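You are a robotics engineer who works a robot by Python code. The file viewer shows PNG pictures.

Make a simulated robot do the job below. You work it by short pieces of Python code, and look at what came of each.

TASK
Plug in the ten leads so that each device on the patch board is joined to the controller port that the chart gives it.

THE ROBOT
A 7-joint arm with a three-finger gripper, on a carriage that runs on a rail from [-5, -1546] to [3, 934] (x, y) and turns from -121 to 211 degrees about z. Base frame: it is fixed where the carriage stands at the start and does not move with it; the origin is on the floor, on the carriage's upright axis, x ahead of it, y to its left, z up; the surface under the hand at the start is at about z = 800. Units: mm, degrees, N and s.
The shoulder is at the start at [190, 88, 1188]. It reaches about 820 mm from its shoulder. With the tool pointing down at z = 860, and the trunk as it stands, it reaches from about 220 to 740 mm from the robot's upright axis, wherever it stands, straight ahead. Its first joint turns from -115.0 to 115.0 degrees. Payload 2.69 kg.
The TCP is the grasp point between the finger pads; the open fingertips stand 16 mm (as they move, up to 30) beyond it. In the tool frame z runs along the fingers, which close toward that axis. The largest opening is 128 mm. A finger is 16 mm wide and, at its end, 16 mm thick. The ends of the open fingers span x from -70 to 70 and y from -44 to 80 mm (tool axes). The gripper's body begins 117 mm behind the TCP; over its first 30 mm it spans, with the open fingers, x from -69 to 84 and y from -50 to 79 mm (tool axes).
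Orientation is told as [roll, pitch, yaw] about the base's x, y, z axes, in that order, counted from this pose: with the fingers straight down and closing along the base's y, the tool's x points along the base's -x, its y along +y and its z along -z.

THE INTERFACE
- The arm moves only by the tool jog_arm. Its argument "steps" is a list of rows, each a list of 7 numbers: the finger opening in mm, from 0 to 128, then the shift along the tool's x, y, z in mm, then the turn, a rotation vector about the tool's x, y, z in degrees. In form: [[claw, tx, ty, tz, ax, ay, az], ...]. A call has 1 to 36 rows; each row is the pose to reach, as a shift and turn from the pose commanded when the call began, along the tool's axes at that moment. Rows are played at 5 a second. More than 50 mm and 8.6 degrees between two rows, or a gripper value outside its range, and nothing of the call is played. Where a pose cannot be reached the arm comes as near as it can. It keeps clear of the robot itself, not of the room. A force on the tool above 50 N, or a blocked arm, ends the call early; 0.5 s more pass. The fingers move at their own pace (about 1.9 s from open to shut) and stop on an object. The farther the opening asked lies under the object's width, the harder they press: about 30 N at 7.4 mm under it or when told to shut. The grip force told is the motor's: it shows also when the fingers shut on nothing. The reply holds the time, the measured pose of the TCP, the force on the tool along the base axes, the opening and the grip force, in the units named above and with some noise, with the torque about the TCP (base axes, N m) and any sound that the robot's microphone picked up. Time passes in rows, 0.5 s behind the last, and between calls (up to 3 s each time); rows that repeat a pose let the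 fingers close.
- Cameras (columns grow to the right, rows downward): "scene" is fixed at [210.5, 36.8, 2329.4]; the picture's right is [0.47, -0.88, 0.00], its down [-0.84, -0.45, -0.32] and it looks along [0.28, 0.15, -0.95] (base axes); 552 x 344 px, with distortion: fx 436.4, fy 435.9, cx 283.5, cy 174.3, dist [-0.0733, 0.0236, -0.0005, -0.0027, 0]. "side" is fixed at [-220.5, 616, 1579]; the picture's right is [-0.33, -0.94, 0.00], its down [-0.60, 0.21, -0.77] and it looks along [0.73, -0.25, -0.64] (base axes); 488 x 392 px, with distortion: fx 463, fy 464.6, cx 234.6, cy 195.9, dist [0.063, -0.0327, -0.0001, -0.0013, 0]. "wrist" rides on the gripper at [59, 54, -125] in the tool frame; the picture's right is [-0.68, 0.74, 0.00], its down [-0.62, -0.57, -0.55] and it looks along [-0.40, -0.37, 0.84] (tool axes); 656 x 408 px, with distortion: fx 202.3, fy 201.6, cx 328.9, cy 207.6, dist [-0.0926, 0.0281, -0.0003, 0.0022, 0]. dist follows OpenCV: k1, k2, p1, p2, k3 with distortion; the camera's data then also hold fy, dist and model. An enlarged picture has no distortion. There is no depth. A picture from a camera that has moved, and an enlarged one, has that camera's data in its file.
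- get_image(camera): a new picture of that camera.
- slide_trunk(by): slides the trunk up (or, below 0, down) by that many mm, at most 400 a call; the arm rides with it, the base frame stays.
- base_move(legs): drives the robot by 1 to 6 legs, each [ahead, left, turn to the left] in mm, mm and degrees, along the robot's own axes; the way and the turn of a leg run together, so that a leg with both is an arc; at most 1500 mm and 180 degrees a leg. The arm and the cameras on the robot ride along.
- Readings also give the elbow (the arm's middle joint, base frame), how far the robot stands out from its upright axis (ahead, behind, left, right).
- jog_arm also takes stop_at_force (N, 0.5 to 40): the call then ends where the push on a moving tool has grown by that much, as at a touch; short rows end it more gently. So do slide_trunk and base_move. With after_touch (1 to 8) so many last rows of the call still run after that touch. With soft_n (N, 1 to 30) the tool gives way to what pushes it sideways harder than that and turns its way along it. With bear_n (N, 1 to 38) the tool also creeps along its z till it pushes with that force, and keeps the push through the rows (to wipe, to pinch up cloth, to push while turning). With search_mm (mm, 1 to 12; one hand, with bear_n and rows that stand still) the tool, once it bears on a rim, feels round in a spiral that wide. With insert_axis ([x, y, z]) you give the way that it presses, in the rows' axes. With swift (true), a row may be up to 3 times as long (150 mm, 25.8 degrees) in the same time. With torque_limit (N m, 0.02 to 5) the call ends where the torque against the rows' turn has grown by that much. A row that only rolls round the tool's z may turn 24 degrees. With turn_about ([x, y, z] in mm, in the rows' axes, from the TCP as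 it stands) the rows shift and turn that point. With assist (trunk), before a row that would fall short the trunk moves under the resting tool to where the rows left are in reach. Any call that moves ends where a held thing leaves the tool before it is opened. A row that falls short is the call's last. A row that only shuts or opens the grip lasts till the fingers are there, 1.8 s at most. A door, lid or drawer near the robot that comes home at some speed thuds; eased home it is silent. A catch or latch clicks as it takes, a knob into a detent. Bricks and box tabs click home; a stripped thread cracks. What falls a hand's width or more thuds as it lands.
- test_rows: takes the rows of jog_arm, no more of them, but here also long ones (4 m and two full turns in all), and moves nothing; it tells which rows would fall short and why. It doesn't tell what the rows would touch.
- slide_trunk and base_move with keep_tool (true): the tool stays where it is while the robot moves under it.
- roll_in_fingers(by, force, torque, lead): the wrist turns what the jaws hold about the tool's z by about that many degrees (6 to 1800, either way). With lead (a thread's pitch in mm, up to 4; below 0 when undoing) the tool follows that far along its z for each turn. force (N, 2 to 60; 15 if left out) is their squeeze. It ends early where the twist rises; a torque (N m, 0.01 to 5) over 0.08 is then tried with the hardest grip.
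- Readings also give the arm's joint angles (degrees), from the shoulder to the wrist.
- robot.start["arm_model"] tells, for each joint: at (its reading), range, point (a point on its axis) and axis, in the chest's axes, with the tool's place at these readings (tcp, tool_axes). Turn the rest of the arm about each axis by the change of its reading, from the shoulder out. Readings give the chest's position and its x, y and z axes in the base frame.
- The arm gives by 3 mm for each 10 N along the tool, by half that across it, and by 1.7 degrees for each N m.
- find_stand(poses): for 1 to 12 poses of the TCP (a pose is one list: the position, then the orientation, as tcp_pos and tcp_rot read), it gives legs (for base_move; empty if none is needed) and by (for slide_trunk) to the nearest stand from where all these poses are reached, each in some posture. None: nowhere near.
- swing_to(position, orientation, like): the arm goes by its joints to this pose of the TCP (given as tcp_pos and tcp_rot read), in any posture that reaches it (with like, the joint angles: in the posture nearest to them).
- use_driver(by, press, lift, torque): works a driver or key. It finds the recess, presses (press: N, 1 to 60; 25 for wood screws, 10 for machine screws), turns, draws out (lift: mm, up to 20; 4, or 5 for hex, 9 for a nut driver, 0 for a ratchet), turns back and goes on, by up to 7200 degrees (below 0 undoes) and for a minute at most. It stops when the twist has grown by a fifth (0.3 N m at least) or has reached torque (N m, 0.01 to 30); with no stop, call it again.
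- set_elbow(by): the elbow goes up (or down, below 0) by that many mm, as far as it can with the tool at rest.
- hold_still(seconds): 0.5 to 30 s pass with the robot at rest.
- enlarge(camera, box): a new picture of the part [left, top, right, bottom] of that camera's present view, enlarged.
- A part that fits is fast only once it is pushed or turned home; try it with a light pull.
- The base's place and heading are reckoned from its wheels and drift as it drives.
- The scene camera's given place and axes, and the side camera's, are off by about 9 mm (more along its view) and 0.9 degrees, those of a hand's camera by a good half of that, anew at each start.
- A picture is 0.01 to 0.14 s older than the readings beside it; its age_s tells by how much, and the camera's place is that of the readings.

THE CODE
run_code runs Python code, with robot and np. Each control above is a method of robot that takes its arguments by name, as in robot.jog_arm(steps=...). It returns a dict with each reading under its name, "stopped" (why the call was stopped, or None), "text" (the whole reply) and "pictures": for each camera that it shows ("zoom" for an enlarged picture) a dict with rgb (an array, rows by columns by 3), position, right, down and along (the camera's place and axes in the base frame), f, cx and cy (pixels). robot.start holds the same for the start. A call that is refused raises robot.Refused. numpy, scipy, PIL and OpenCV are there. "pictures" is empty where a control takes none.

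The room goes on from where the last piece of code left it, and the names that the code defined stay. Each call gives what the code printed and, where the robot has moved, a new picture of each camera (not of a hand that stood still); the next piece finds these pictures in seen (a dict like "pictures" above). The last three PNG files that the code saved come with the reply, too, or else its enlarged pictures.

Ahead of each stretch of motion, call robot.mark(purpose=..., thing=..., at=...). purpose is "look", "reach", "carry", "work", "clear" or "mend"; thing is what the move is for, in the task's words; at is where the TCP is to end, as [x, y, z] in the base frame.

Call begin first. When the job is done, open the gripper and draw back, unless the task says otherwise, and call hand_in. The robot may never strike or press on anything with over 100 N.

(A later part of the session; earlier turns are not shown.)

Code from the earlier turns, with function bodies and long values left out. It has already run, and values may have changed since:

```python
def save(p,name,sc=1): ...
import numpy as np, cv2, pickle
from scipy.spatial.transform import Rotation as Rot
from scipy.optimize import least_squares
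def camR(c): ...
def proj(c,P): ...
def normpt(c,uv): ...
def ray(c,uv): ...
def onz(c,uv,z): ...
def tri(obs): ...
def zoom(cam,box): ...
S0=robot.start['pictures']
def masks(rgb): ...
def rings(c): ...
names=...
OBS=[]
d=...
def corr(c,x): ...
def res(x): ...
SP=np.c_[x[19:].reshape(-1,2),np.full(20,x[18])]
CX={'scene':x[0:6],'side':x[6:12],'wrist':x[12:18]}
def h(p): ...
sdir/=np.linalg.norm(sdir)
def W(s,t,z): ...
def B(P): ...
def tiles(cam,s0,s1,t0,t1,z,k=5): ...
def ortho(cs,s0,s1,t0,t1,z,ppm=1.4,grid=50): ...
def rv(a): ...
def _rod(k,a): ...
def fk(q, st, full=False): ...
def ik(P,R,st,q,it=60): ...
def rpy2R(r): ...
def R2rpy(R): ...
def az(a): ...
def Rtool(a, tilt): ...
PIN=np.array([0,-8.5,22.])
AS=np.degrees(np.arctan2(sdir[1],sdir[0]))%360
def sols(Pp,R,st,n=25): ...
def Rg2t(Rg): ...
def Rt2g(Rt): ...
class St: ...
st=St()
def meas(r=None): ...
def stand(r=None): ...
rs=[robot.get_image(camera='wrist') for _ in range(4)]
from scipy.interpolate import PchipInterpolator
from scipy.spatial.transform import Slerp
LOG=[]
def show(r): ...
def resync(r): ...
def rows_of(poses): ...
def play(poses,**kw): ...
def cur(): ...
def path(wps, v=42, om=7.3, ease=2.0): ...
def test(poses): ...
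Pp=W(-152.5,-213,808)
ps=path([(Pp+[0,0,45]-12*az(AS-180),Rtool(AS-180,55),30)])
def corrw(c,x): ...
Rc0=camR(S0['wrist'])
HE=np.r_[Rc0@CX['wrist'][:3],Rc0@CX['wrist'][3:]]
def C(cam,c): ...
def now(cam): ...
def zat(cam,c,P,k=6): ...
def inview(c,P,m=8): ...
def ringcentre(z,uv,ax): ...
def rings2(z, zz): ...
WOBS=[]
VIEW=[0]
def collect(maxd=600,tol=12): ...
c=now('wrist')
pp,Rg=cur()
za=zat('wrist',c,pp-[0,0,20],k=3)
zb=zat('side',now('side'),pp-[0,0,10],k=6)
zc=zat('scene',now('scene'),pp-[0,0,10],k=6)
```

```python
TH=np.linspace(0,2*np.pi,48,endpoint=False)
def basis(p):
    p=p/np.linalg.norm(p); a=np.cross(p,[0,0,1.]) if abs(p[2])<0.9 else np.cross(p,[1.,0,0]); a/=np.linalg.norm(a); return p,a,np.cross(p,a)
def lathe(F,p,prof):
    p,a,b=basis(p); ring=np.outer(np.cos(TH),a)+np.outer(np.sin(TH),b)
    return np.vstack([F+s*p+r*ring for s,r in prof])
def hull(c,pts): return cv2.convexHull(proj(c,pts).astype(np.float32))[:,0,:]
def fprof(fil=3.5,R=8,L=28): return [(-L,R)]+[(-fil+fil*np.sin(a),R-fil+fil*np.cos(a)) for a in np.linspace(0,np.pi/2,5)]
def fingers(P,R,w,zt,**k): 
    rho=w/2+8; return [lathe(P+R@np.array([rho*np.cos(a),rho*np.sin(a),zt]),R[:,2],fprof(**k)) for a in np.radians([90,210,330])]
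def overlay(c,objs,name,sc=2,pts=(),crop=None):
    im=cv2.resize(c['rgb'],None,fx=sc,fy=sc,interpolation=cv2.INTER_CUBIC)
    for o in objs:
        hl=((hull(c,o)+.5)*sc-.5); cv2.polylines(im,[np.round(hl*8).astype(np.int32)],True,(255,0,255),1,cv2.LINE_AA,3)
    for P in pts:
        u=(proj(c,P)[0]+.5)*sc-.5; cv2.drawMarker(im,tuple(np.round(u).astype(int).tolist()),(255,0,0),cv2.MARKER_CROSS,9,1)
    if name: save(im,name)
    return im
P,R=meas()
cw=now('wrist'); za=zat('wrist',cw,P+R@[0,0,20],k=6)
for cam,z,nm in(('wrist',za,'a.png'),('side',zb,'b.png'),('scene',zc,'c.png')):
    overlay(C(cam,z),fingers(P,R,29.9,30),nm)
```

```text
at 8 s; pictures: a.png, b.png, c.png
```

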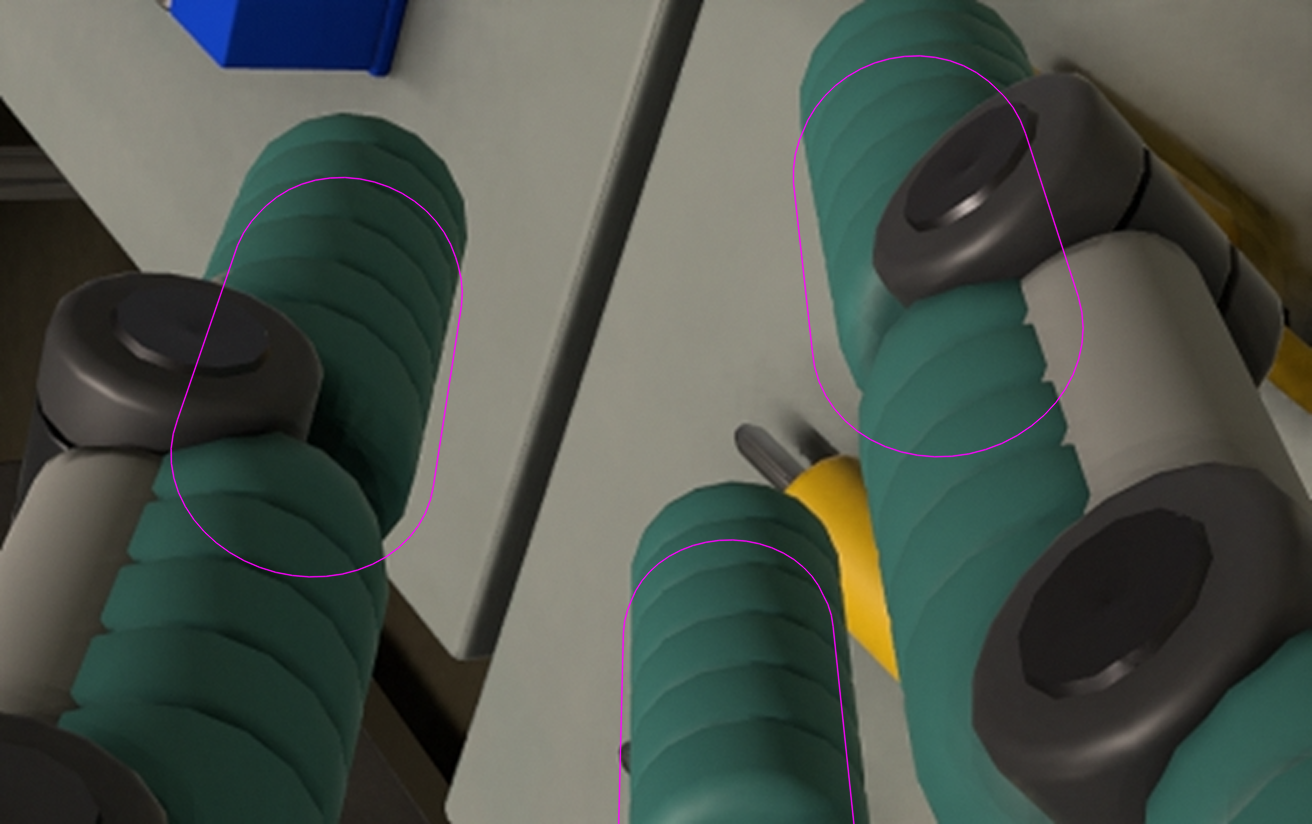

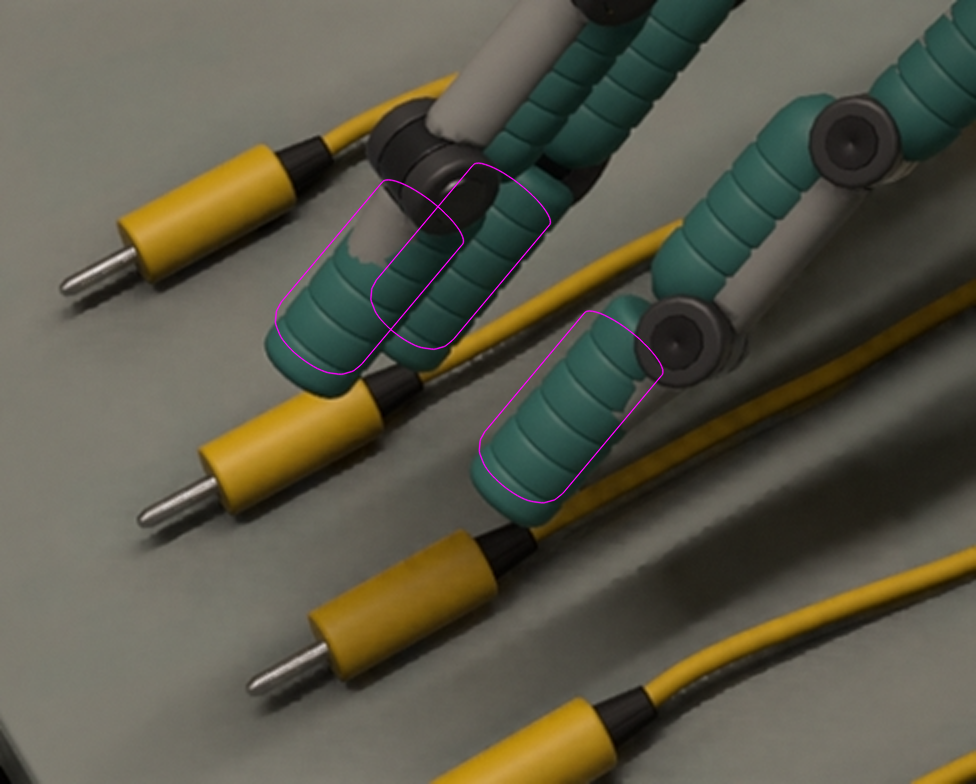

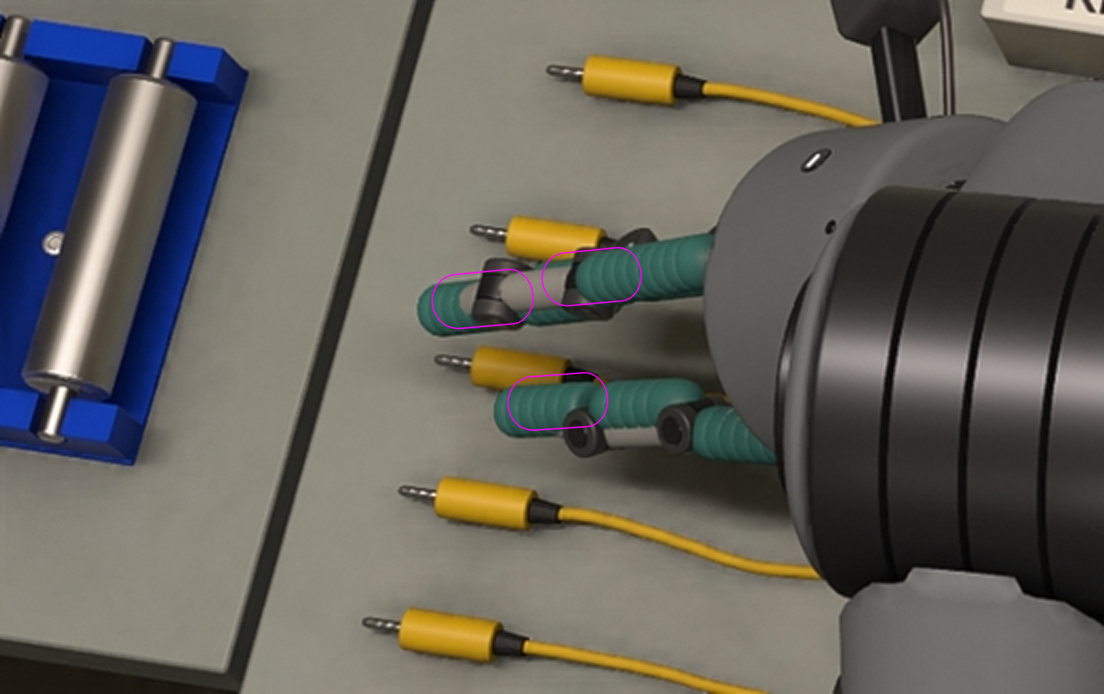

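```python
from scipy.ndimage import map_coordinates, gaussian_filter
def colorness(rgb,kind):
    f=cv2.GaussianBlur(rgb.astype(np.float32),(0,0),0.7); r,g,b=f[...,0],f[...,1],f[...,2]; m=f.max(-1)+12
    if kind=='g': return np.minimum(g-r,b-r+10)/m/0.45
    if kind=='y': return (np.minimum(r,g*1.25)-b)/m/0.85*(r>g*0.95)
    if kind=='b': return (b-r)/m/0.62*np.clip((b-g)/m/0.15,0,1)
def edges(c,pts,kind,rng_,step=3,sel=None,avoid=None):
    # returns (index pairs, weights), normals and the found edge points along the outline of the hull of pts
    key='_'+kind
    if key not in c: c[key]=colorness(c['rgb'],kind)
    f=c[key]; uv=proj(c,pts); idx=cv2.convexHull(uv.astype(np.float32),returnPoints=False)[:,0]; cen=uv[idx].mean(0)
    I=[];N=[];E=[]; acc=0; ts=np.arange(-rng_-4,rng_+4.01,0.5); H,Wd=f.shape
    if avoid and '_'+avoid not in c: c['_'+avoid]=colorness(c['rgb'],avoid)
    for i,j in zip(idx,np.roll(idx,-1)):
        d=uv[j]-uv[i]; L=np.linalg.norm(d)
        if L<1e-6: continue
        n=np.array([d[1],-d[0]])/L; n*=np.sign(n@(uv[i]-cen))
        while acc<L:
            a=acc/L; acc+=step; p=uv[i]+a*d
            if sel is not None and not sel(i,j,a): continue
            q=p+ts[:,None]*n
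            if q.min()<1 or q[:,0].max()>Wd-2 or q[:,1].max()>H-2: continue
            v=map_coordinates(f,[q[:,1],q[:,0]],order=1)
            k=np.where((v[:-1]>=.55)&(v[1:]<.55))[0]; k=[a_ for a_ in k if 7<=a_<len(ts)-8 and v[a_-6]>.62 and v[a_+7]<.42]
            if not k: continue
            k=min(k,key=lambda a_:abs(ts[a_]))
            # edge at the steepest change of the plain colours
            cols=np.stack([map_coordinates(c['rgb'][...,ch].astype(float),[q[k-6:k+8,1],q[k-6:k+8,0]],order=1) for ch in range(3)],1)
            dc=cols[-1]-cols[0]; w=(cols-cols[0])@dc/max(dc@dc,1); t=ts[k-6]+0.5*(np.sum(1-np.clip(w,0,1))-0.5)
            if avoid and (map_coordinates(c['_'+avoid],[q[k+7:k+8,1],q[k+7:k+8,0]],order=1)[0]>.3 or cols[-1].max()<45): continue
            I.append((i,j,a)); N.append(n); E.append(p+t*n)
        acc-=L
    return np.array(I).reshape(-1,3),np.array(N).reshape(-1,2),np.array(E).reshape(-1,2)
def eres(c,pts,e):
    I,N,E=e
    if len(I)==0: return np.zeros(0)
    X=pts[I[:,0].astype(int)]*(1-I[:,2:])+pts[I[:,1].astype(int)]*I[:,2:]
    return np.sum((proj(c,X)-E)*N,1)
def plugpts(F,p,r=6.7,L=28): return lathe(F,p,[(0,r-.6),(-.6,r),(-L+.6,r),(-L,r-.6)])
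# tool pose from the wrist picture's own camera data
MR=np.mean([rpy2R(robot.start['tcp_rot']).T@camR(S0['wrist']).T, meas()[1].T@camR(cw).T],0); MR=Rot.from_matrix(MR).as_matrix(); print(MR.T*100)
print(meas()[1].T@(cw['position']-meas()[0]), rpy2R(robot.start['tcp_rot']).T@(S0['wrist']['position']-robot.start['tcp_pos']))
MP=np.array([59,54,-125.])
def toolfrom(c): R=Rot.from_matrix(camR(c).T).as_matrix()@MR.T; return c['position']-R@MP,R
print(toolfrom(cw)[0],meas()[0],st.P)
zw2=zat('wrist',cw,W(-165,-140,807),k=3)
PL0=[(W(-170,-114,806.5),-sdir),(W(-177,-170,806.5),-sdir),(W(-177,-213,806.5),-sdir),(W(-177,-255,806.5),-sdir)]
views=[('wrist',za),('side',zb),('scene',zc),('wrist',zw2)]
Pt,Rt=toolfrom(cw)
def unpack(x):
    d=dict(scene=x[0:6],side=x[6:12],he=x[12:18],zb=x[18],sp=x[19:59].reshape(-1,2),zt=x[59],fil=x[60],R=x[61],zp=x[62],pl=x[63:75].reshape(4,3),pr=x[75],pL=x[76],ve=x[77:].reshape(-1,6)); return d
def camx(d,cam,c,v=None):
    if cam!='wrist': return corr(c,d[cam])
    c=corrw(c,d['he'])
    return corr(c,d['ve'][v]) if v is not None else c
def objs(d):
    fs=fingers(Pt,Rt,29.9,d['zt'],fil=d['fil'],R=d['R'],L=24)
    return [('g',f) for f in fs]+[('y',plugpts(np.r_[p[:2],d['zp']],az(p[2]),d['pr'],d['pL'])) for p in d['pl']]
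x=np.r_[CX['scene'],CX['side'],HE,SP[0,2],SP[:,:2].ravel(),29.5,3.5,8,806.5,np.array([np.r_[p[0][:2],AS-180] for p in PL0]).ravel(),6.7,28,np.zeros(12)]
def resb(x):
    d=unpack(x); P=np.c_[d['sp'],np.full(20,d['zb'])]; r=[]
    for cam,z,uv,i in OBS:
        if cam!='wrist': r.append((proj(camx(d,cam,z),P[i])[0]-uv)/0.5)
    for v,z,uv,i in WOBS: r.append((proj(camx(d,'wrist',z,v),P[i])[0]-uv)/0.6)
    ob=objs(d)
    for (cam,z),es in zip(views,ED):
        c=camx(d,cam,z)
        for (k,o),e in zip(ob,es):
            if e is not None: r.append(eres(c,o,e)/2.5)
    for k,s in(('scene',1),('side',1),('he',.55)): r+=[d[k][:3]/(6*s),d[k][3:]/(0.55*s)]
    r+=[(d['ve'][:,:3]/[1.5,3,1]).ravel(),(d['ve'][:,3:]/0.15).ravel(),[(d['zt']-29.3)/0.7,(d['R']-8)/0.3]]
    return np.concatenate(r)
for it,rg in enumerate([36,14,6]):
    d=unpack(x); ob=objs(d); ED=[]
    for vi,(cam,z) in enumerate(views):
        c=camx(d,cam,z); es=[]
        for k,o in ob:
            if (vi==3 and k=='g') or (vi==0 and k=='y'): es.append(None); continue
            es.append(edges(c,o,k,rg if cam=='wrist' else max(rg/2.5,4),sel=(lambda i,j,a:(i>=48 or j>=48)) if k=='g' else None,avoid='g' if k=='y' else None))
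        ED.append(es)
    s=least_squares(resb,x,loss='cauchy',f_scale=2.0 if it==0 else 1.0,x_scale='jac',max_nfev=25); x=s.x
    d=unpack(x); print({k:np.round(v,2) for k,v in d.items() if k!='sp'})
ob=objs(d)
for (cam,z),nm in zip(views[:3],['a.png','b.png','c.png']): overlay(camx(d,cam,z),[o for k,o in ob],nm)
print(d['sp']-SP[:,:2])
```

```text
[[-67.58  73.71   0.17]
 [-61.63 -56.39 -54.97]
 [-40.43 -37.25  83.53]]
[  59.78   54.71 -124.75] [  58.78   55.5  -125.4 ]
[413.6  655.29 872.41] [412.8 654.8 872.4] [412.76 654.26 872.58]
Traceback (most recent call last):
  File "code14", line 75, in <module>
    d=unpack(x); ob=objs(d); ED=[]
                    ~~~~^^^
  File "code14", line 58, in objs
    fs=fingers(Pt,Rt,29.9,d['zt'],fil=d['fil'],R=d['R'],L=24)
TypeError: fingers() got multiple values for argument 'R'
at 8 s; pictures: 074_zoom.png
```

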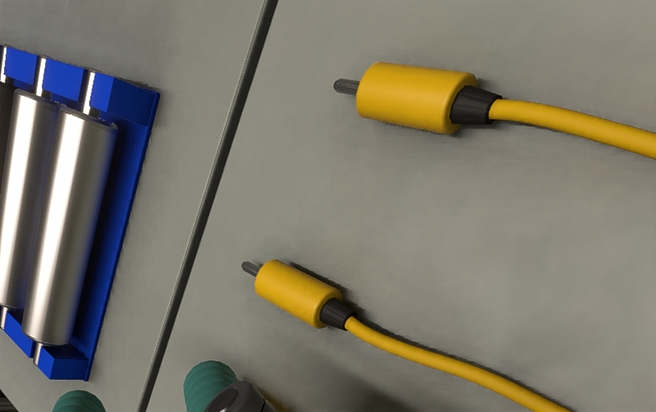

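```python
def fingers(P,R,w,zt,fil=3.5,rad=8,L=28): 
    rho=w/2+8; return [lathe(P+R@np.array([rho*np.cos(a),rho*np.sin(a),zt]),R[:,2],fprof(fil,rad,L)) for a in np.radians([90,210,330])]
MP=np.array([59.2,54.45,-125.]); Pt,Rt=toolfrom(cw)
def objs(d):
    fs=fingers(Pt,Rt,29.9,d['zt'],fil=d['fil'],rad=d['R'],L=24)
    return [('g',f) for f in fs]+[('y',plugpts(np.r_[p[:2],d['zp']],az(p[2]),d['pr'],d['pL'])) for p in d['pl']]
for it,rg in enumerate([40,16,8,5]):
    d=unpack(x); ob=objs(d); ED=[]
    for vi,(cam,z) in enumerate(views):
        c=camx(d,cam,z); es=[]
        for k,o in ob:
            if (vi==3 and k=='g') or (vi==0 and k=='y'): es.append(None); continue
            es.append(edges(c,o,k,rg if cam=='wrist' else max(rg/2.5,4),sel=(lambda i,j,a:(i>=48 or j>=48)) if k=='g' else None,avoid='g' if k=='y' else None))
        ED.append(es)
    s=least_squares(resb,x,loss='cauchy',f_scale=3.0 if it==0 else 1.0,x_scale='jac',max_nfev=20); x=s.x
    d=unpack(x); print({k:np.round(v,2) for k,v in d.items() if k!='sp'})
ob=objs(d)
for (cam,z),nm in zip(views[:3],['a.png','b.png','c.png']): overlay(camx(d,cam,z),[o for k,o in ob],nm)
print((d['sp']-SP[:,:2])[[0,4,9,10,19]])
```

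```text
{'scene': array([ 3.6 ,  5.69,  5.14, -1.25, -0.42, -0.3 ]), 'side': array([ 3.38,  2.45, -1.64, -0.23,  0.06, -0.44]), 'he': array([ 1.  ,  6.14, -2.01,  0.43, -0.14, -0.01]), 'zb': np.float64(844.84), 'zt': np.float64(30.33), 'fil': np.float64(9.56), 'R': np.float64(7.54), 'zp': np.float64(808.05), 'pl': array([[497.35, 719.01, 112.06],
       [441.16, 710.71, 111.78],
       [401.27, 696.8 , 109.76],
       [361.47, 681.65, 109.85]]), 'pr': np.float64(6.18), 'pL': np.float64(24.61), 've': array([[ 2.27, -0.55, -1.57,  0.13, -0.08, -0.16],
       [ 1.3 ,  0.12, -1.23,  0.08, -0.09, -0.21]])}
{'scene': array([ 1.14,  2.77,  3.04, -1.09, -0.5 , -0.28]), 'side': array([ 0.93,  0.65, -0.24, -0.1 ,  0.05, -0.33]), 'he': array([0.52, 3.93, 0.21, 0.31, 0.03, 0.4 ]), 'zb': np.float64(844.95), 'zt': np.float64(32.19), 'fil': np.float64(6.78), 'R': np.float64(7.78), 'zp': np.float64(807.41), 'pl': array([[496.96, 721.62, 110.65],
       [441.12, 712.66, 109.57],
       [400.63, 698.63, 108.86],
       [360.38, 684.77, 109.18]]), 'pr': np.float64(6.27), 'pL': np.float64(27.1), 've': array([[ 0.58,  0.17, -0.51,  0.05,  0.  ,  0.06],
       [ 0.37,  1.34, -0.27, -0.03, -0.04, -0.02]])}
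{'scene': array([ 1.39,  2.54,  1.82, -1.05, -0.5 , -0.24]), 'side': array([ 0.8 ,  0.49, -0.87, -0.09,  0.04, -0.29]), 'he': array([0.38, 3.21, 0.93, 0.27, 0.08, 0.4 ]), 'zb': np.float64(844.73), 'zt': np.float64(29.34), 'fil': np.float64(1.83), 'R': np.float64(7.75), 'zp': np.float64(806.94), 'pl': array([[496.76, 722.39, 110.69],
       [440.98, 713.34, 109.43],
       [400.52, 699.26, 108.78],
       [360.11, 685.81, 109.17]]), 'pr': np.float64(6.27), 'pL': np.float64(27.75), 've': array([[ 0.52,  0.68, -0.33,  0.07,  0.02,  0.07],
       [ 0.31,  1.93, -0.12, -0.02, -0.03, -0.02]])}
{'scene': array([ 1.27,  2.88,  0.93, -1.06, -0.51, -0.26]), 'side': array([ 1.41,  0.15, -0.86, -0.08,  0.04, -0.3 ]), 'he': array([0.35, 3.37, 0.85, 0.27, 0.09, 0.41]), 'zb': np.float64(845.2), 'zt': np.float64(29.35), 'fil': np.float64(2.13), 'R': np.float64(7.73), 'zp': np.float64(807.32), 'pl': array([[496.78, 721.98, 110.67],
       [441.09, 712.88, 109.7 ],
       [400.62, 698.82, 108.87],
       [360.27, 685.38, 109.16]]), 'pr': np.float64(6.27), 'pL': np.float64(27.67), 've': array([[ 0.49,  0.63, -0.41,  0.06,  0.03,  0.06],
       [ 0.27,  1.69, -0.1 , -0.03, -0.03, -0.03]])}
[[ 4.59 -2.73]
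 [ 4.04 -3.16]
 [ 3.46 -4.08]
 [ 4.51 -3.11]
 [ 3.89 -3.98]]
at 8 s; pictures: a.png, b.png, c.png
```

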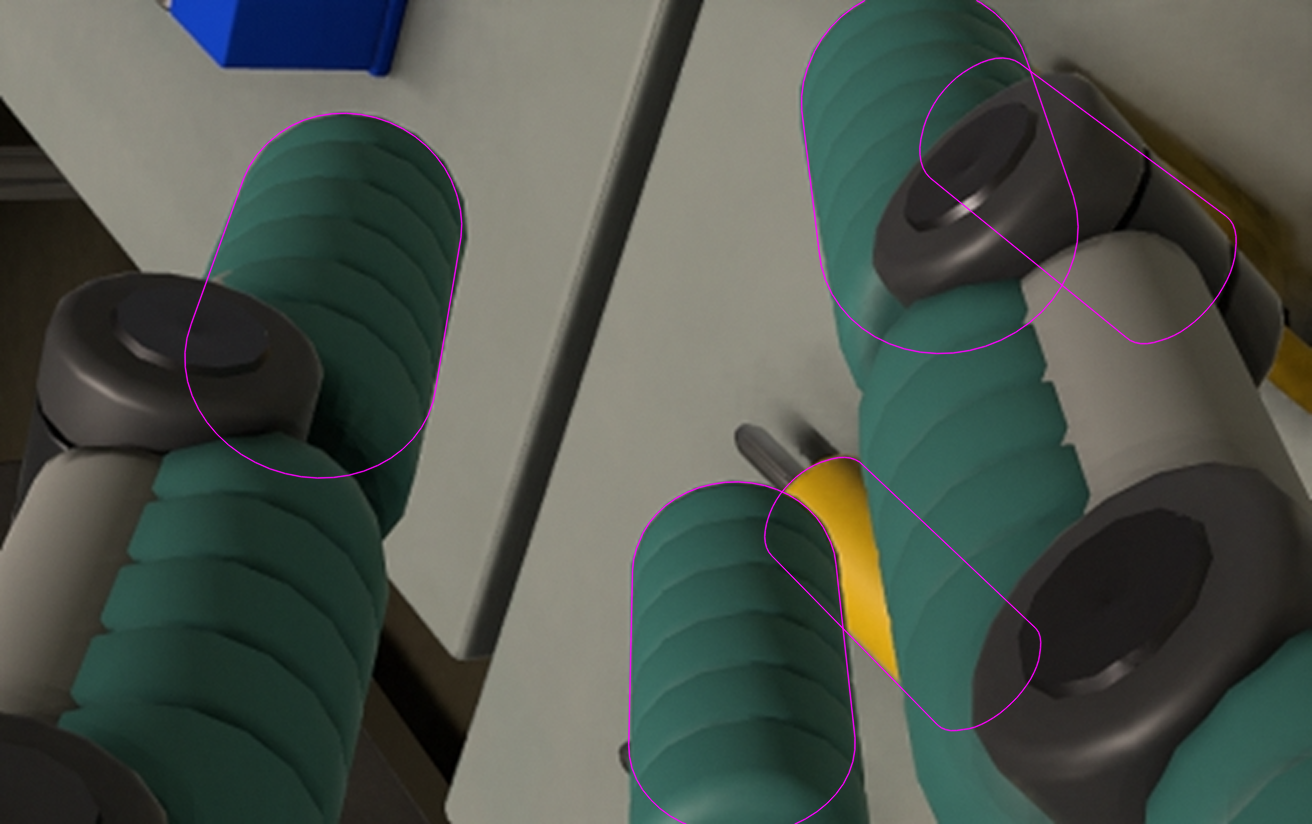

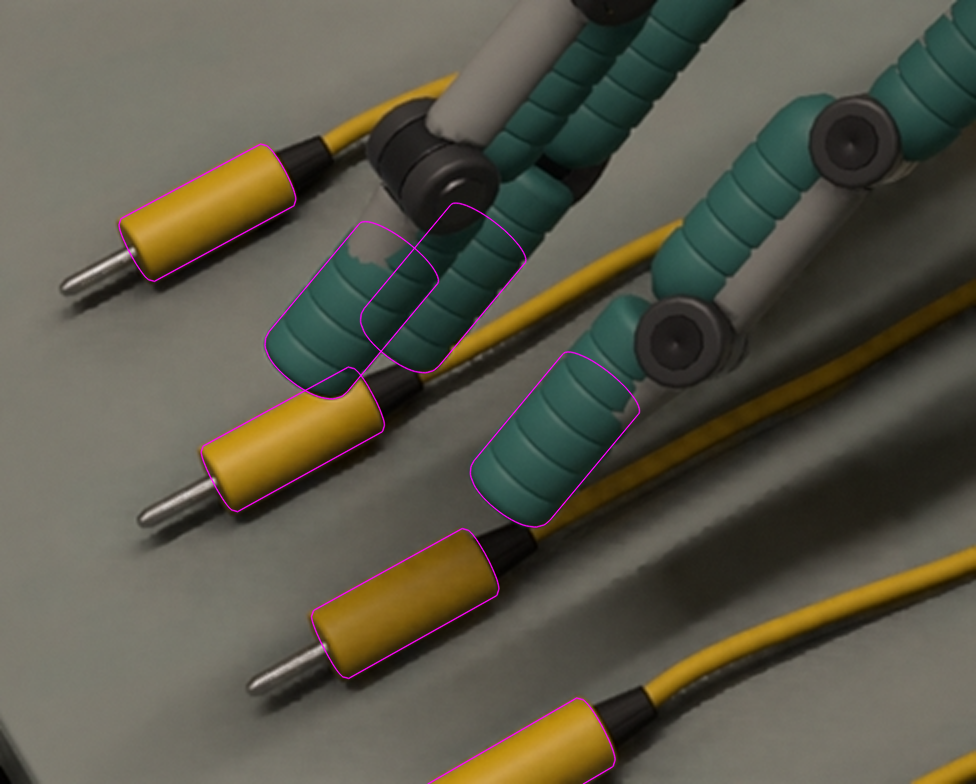

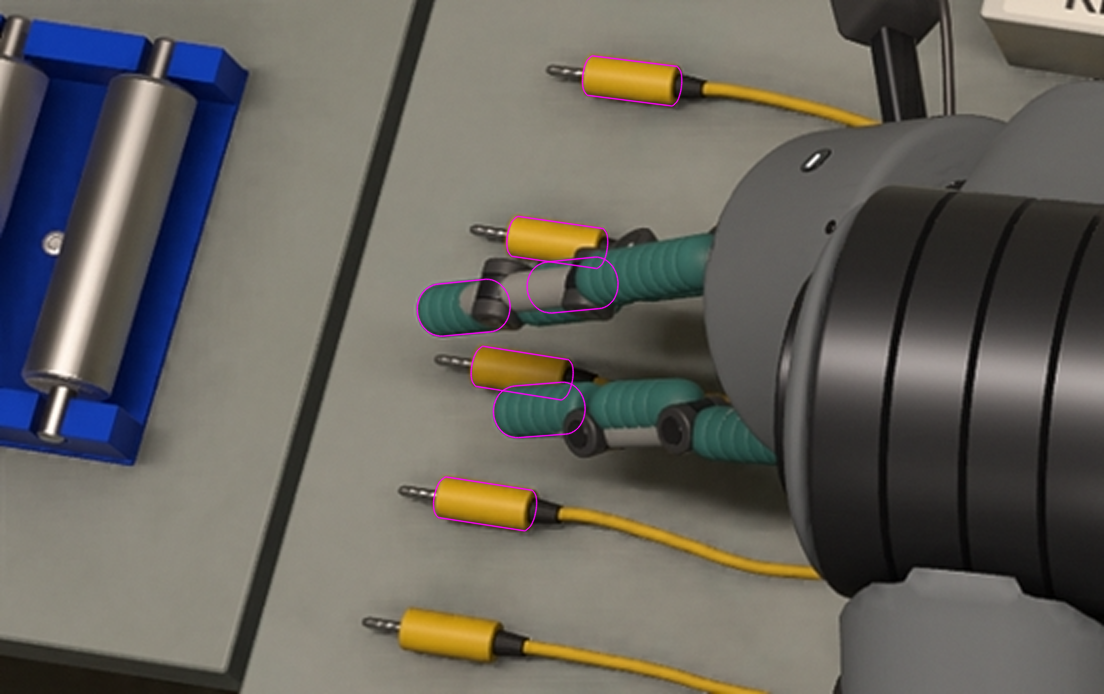

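```python
CX['scene']=d['scene'].copy(); CX['side']=d['side'].copy(); HE=d['he'].copy(); SP=np.c_[d['sp'],np.full(20,d['zb'])]
sdir=SP[9]-SP[0]; sdir/=np.linalg.norm(sdir); tdir=np.cross([0,0,1],sdir); O=SP[0].copy(); O[2]=0; AS=np.degrees(np.arctan2(sdir[1],sdir[0]))%360
PIN=np.array([0,-8.25,27.]); PR,PLEN=6.3,27.7; ZP=807.3
def sync():
    c=now('wrist'); P,R=toolfrom(c); print('    sync',P-st.P,np.degrees(Rot.from_matrix(R@st.R.T).as_rotvec())); st.P,st.R=P,R; return c
def pose(pp,Rg,w): return (pp-Rg@PIN,Rg2t(Rg),w)
def mark(purpose,thing,pp,Rg): robot.mark(purpose=purpose,thing=thing,at=[round(float(v),1) for v in pp-Rg@PIN])
sync()
F=np.r_[d['pl'][2,:2],ZP]; a0=d['pl'][2,2]; Rg=Rtool(a0,55); G=F-23.5*az(a0)+[0,0,0.6]
mark('reach','yellow lead for DOOR SWITCH, first plug',G,Rg)
ps=path([(G+[0,0,16],Rg,26),(G+[0,0,6],Rg,23)],v=18,ease=1)+[pose(G+[0,0,z],Rg,23) for z in(4,2.5,1,0,-1,-2,-3)]
r=play(ps,stop_at_force=3)
print(r['text'])
c=sync(); pp,Rg_=cur(); print('pinch',pp,'target',G)
za=zat('wrist',c,pp+10*az(a0),k=6); zb=zat('side',now('side'),pp,k=6)
for cam,z,nm in(('wrist',za,'a.png'),('side',zb,'b.png')): overlay(C(cam,z),fingers(st.P,st.R,r['width'],29,2,7.75)+[plugpts(F,az(a0),PR,PLEN)],nm)
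```

```text
sync [ 0.37  0.91 -0.13] [-0.06  0.34 -0.03]
t 11.2 stop stopped in row 10: the force on the tool changed by as much as was asked; the commanded pose now lies on the row's line, as far along as the tool got P [411.7, 658.3, 831.2] [-35.2, 45.4, -115.7] F [-0.1, 0.2, 1.1] T [-0.02, 0.04, -0.01] w 22.3 g 0.1 q [-46.6, 24.0, 56.8, 110.7, 67.4, 64.4, 27.4] chest [0.9, 196.5, 1083.8]
    ["joints allow a turn about the tool's z of: [140.0, -220.0]", "stopped in row 10: the force on the tool changed by as much as was asked; the commanded pose now lies on the row's line, as far along as the tool got"]
    err [0. 0. 0.] [0. 0. 0.]
time: 11.2
tcp_pos: [411.7, 658.3, 831.2]
tcp_rot: [-35.2, 45.4, -115.7]
force: [-0.1, 0.2, 1.1]
wrist_torque: [-0.02, 0.04, -0.01]
width: 22.3
grip_force: 0.1
joint angles: [-46.6, 24.0, 56.8, 110.7, 67.4, 64.4, 27.4]
elbow: [409.3, 409.4, 1214.0]
joints allow a turn about the tool's z of: [140.0, -220.0]
trunk travel left (down, up): [-702.0, 288.0]
robot x, y, heading: [1.2, 197.1, 0.1]
stands out: [542.0, 219.0, 947.0, 1953.0]
chest position: [0.9, 196.5, 1083.8]
chest axes: [[1.0, 0.0, 0.0001], [0.0, 1.0, 0.0001], [-0.0001, -0.0001, 1.0]]
stopped in row 10: the force on the tool changed by as much as was asked; the commanded pose now lies on the row's line, as far along as the tool got
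    sync [2.3  1.89 0.17] [-0.18 -0.07 -0.28]
pinch [408.49 676.6  809.06] target [408.22 676.58 807.9 ]
at 11 s; pictures: scene, wrist, side, a.png, b.png
```

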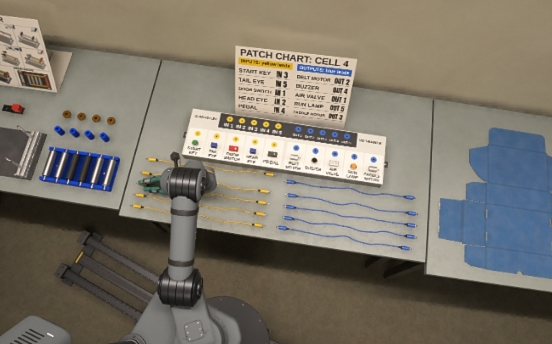

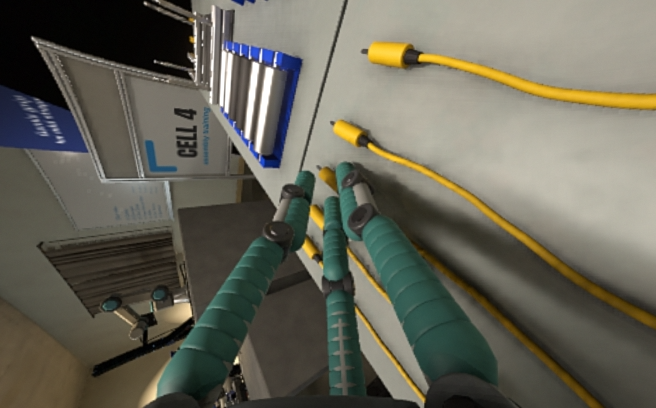

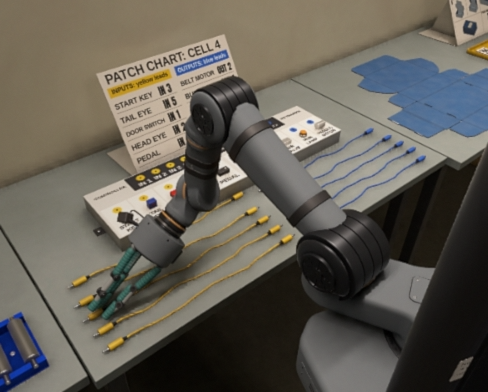

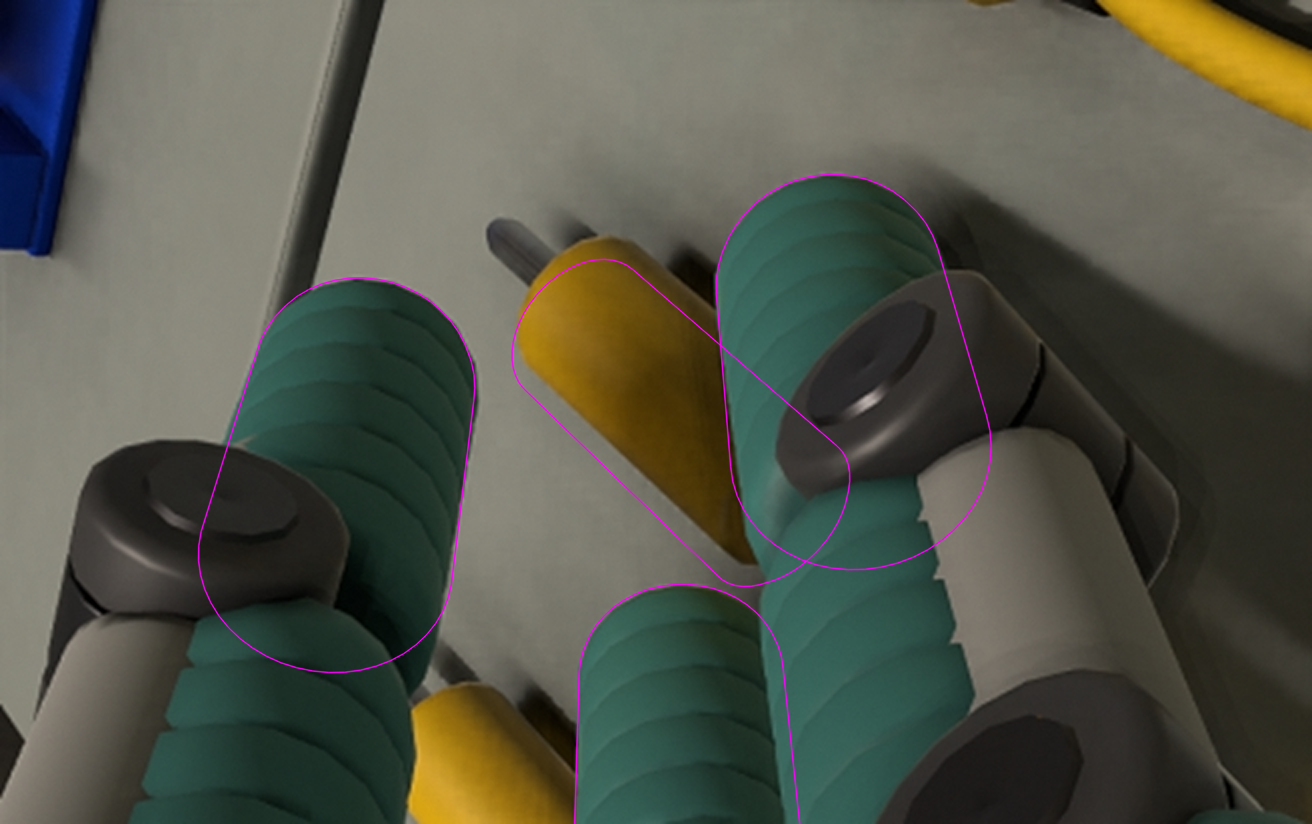

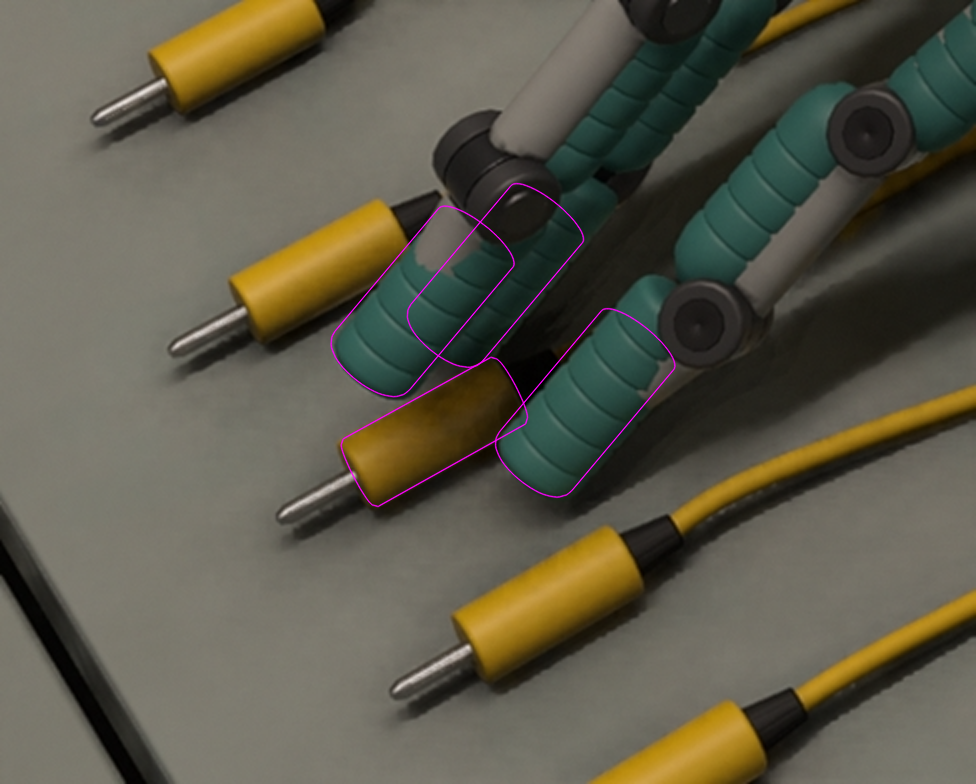

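```python
pp,Rg=cur()
r=play([pose(pp-[0,0,0.8],Rg,4)]+[pose(pp-[0,0,1.2],Rg,4)]*2)
c=now('wrist'); P,R=toolfrom(c); print(P-st.P)
za=zat('wrist',c,pp+10*az(a0),k=6); zb=zat('side',now('side'),pp,k=6)
for cam,z,nm in(('wrist',za,'a.png'),('side',zb,'b.png')): overlay(C(cam,z),fingers(P,R,r['width'],28.6,2,7.75)+[plugpts(F,az(a0),PR,PLEN)],nm)
```

```text
t 12.3 stop None P [414.1, 658.4, 830.7] [-35.1, 45.5, -115.8] F [-0.3, 0.3, 1.1] T [0.03, 0.01, 0.01] w 16.9 g 29.5 q [-46.5, 24.0, 57.1, 110.4, 67.4, 64.5, 27.3] chest [0.9, 196.5, 1083.8]
    ["joints allow a turn about the tool's z of: [140.0, -220.0]"]
    err [ 0.1  -1.79  0.53] [ 0.23 -0.04  0.11]
[ 0.65 -2.37  0.47]
at 12 s; pictures: scene, wrist, side, a.png, b.png
```

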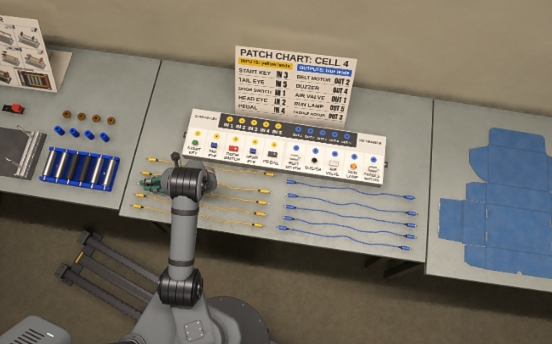

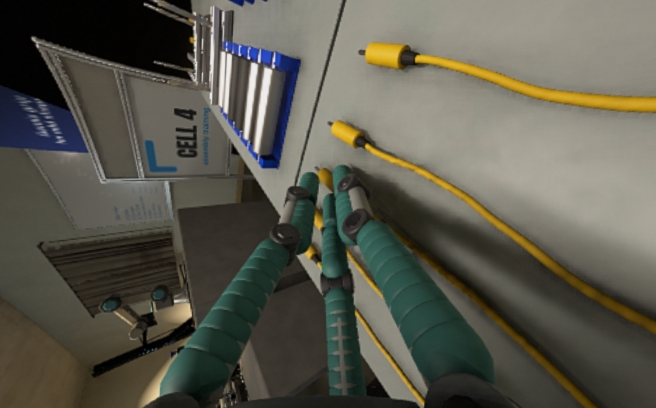

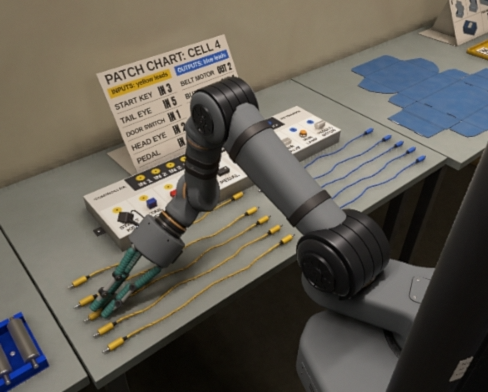

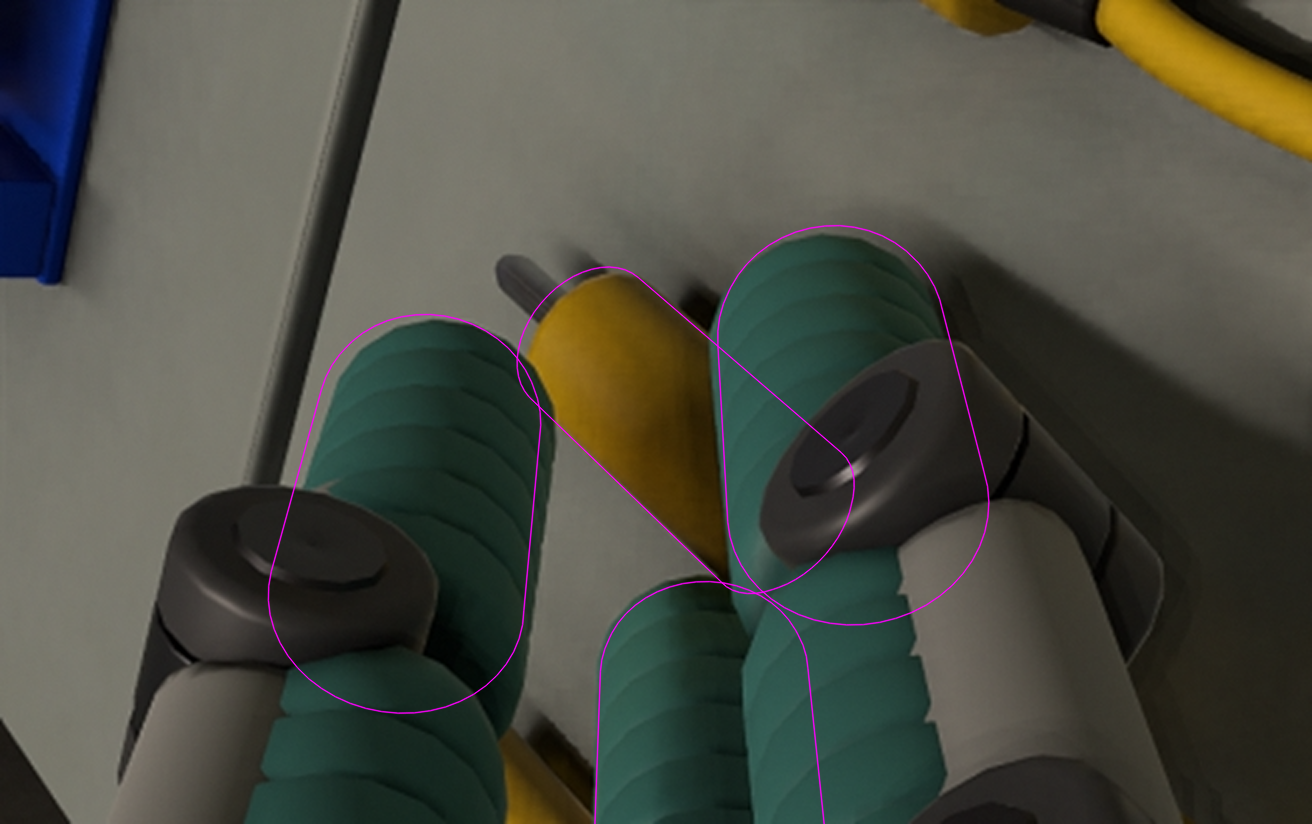

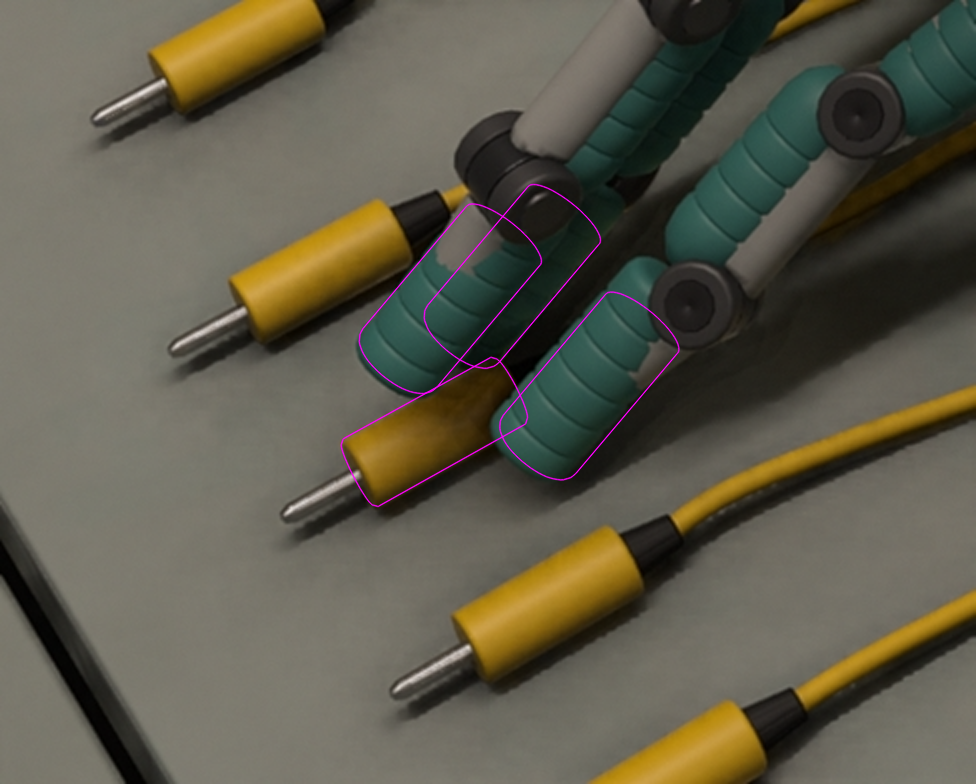

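```python
pp,Rg=cur(); S=SP[2]; Ri=Rtool(144,-35)
mark('carry','yellow lead to DOOR SWITCH socket',S+[0,0,24],Ri)
ps=path([(pp+[0,0,35]+6*sdir,Rtool(109,52),4),(W(-30,-135,975),Rtool(122,14),4),(W(120,-18,940),Rtool(142,-30),4),(S+[0,0,48],Ri,4)])
test(ps)
r=play(ps)
c=now('wrist'); pp,Rg=cur()
za=zat('wrist',c,pp-[0,0,25],k=6); zb=zat('side',now('side'),pp-[0,0,20],k=6); zc=zat('scene',now('scene'),pp-[0,0,20],k=6)
save(za,'a.png',1.5); save(zb,'b.png',1.5); save(zc,'c.png',1.5)
```

```text
17 rows: every row is in reach
t 16.1 stop None P [689.2, 479.5, 908.4] [19.0, -29.7, -71.0] F [-0.5, 0.9, 0.0] T [0.01, 0.03, -0.01] w 16.9 g 30.8 q [-38.0, 1.3, 53.1, 68.0, -59.1, 65.0, 108.2] chest [1.0, 196.6, 1083.9]
    ["joints allow a turn about the tool's z of: [100.0, -280.0]"]
    err [-0.41 -0.09 -2.18] [-0.    0.27  0.03]
at 17 s; pictures: scene, wrist, side, a.png, b.png, c.png
```

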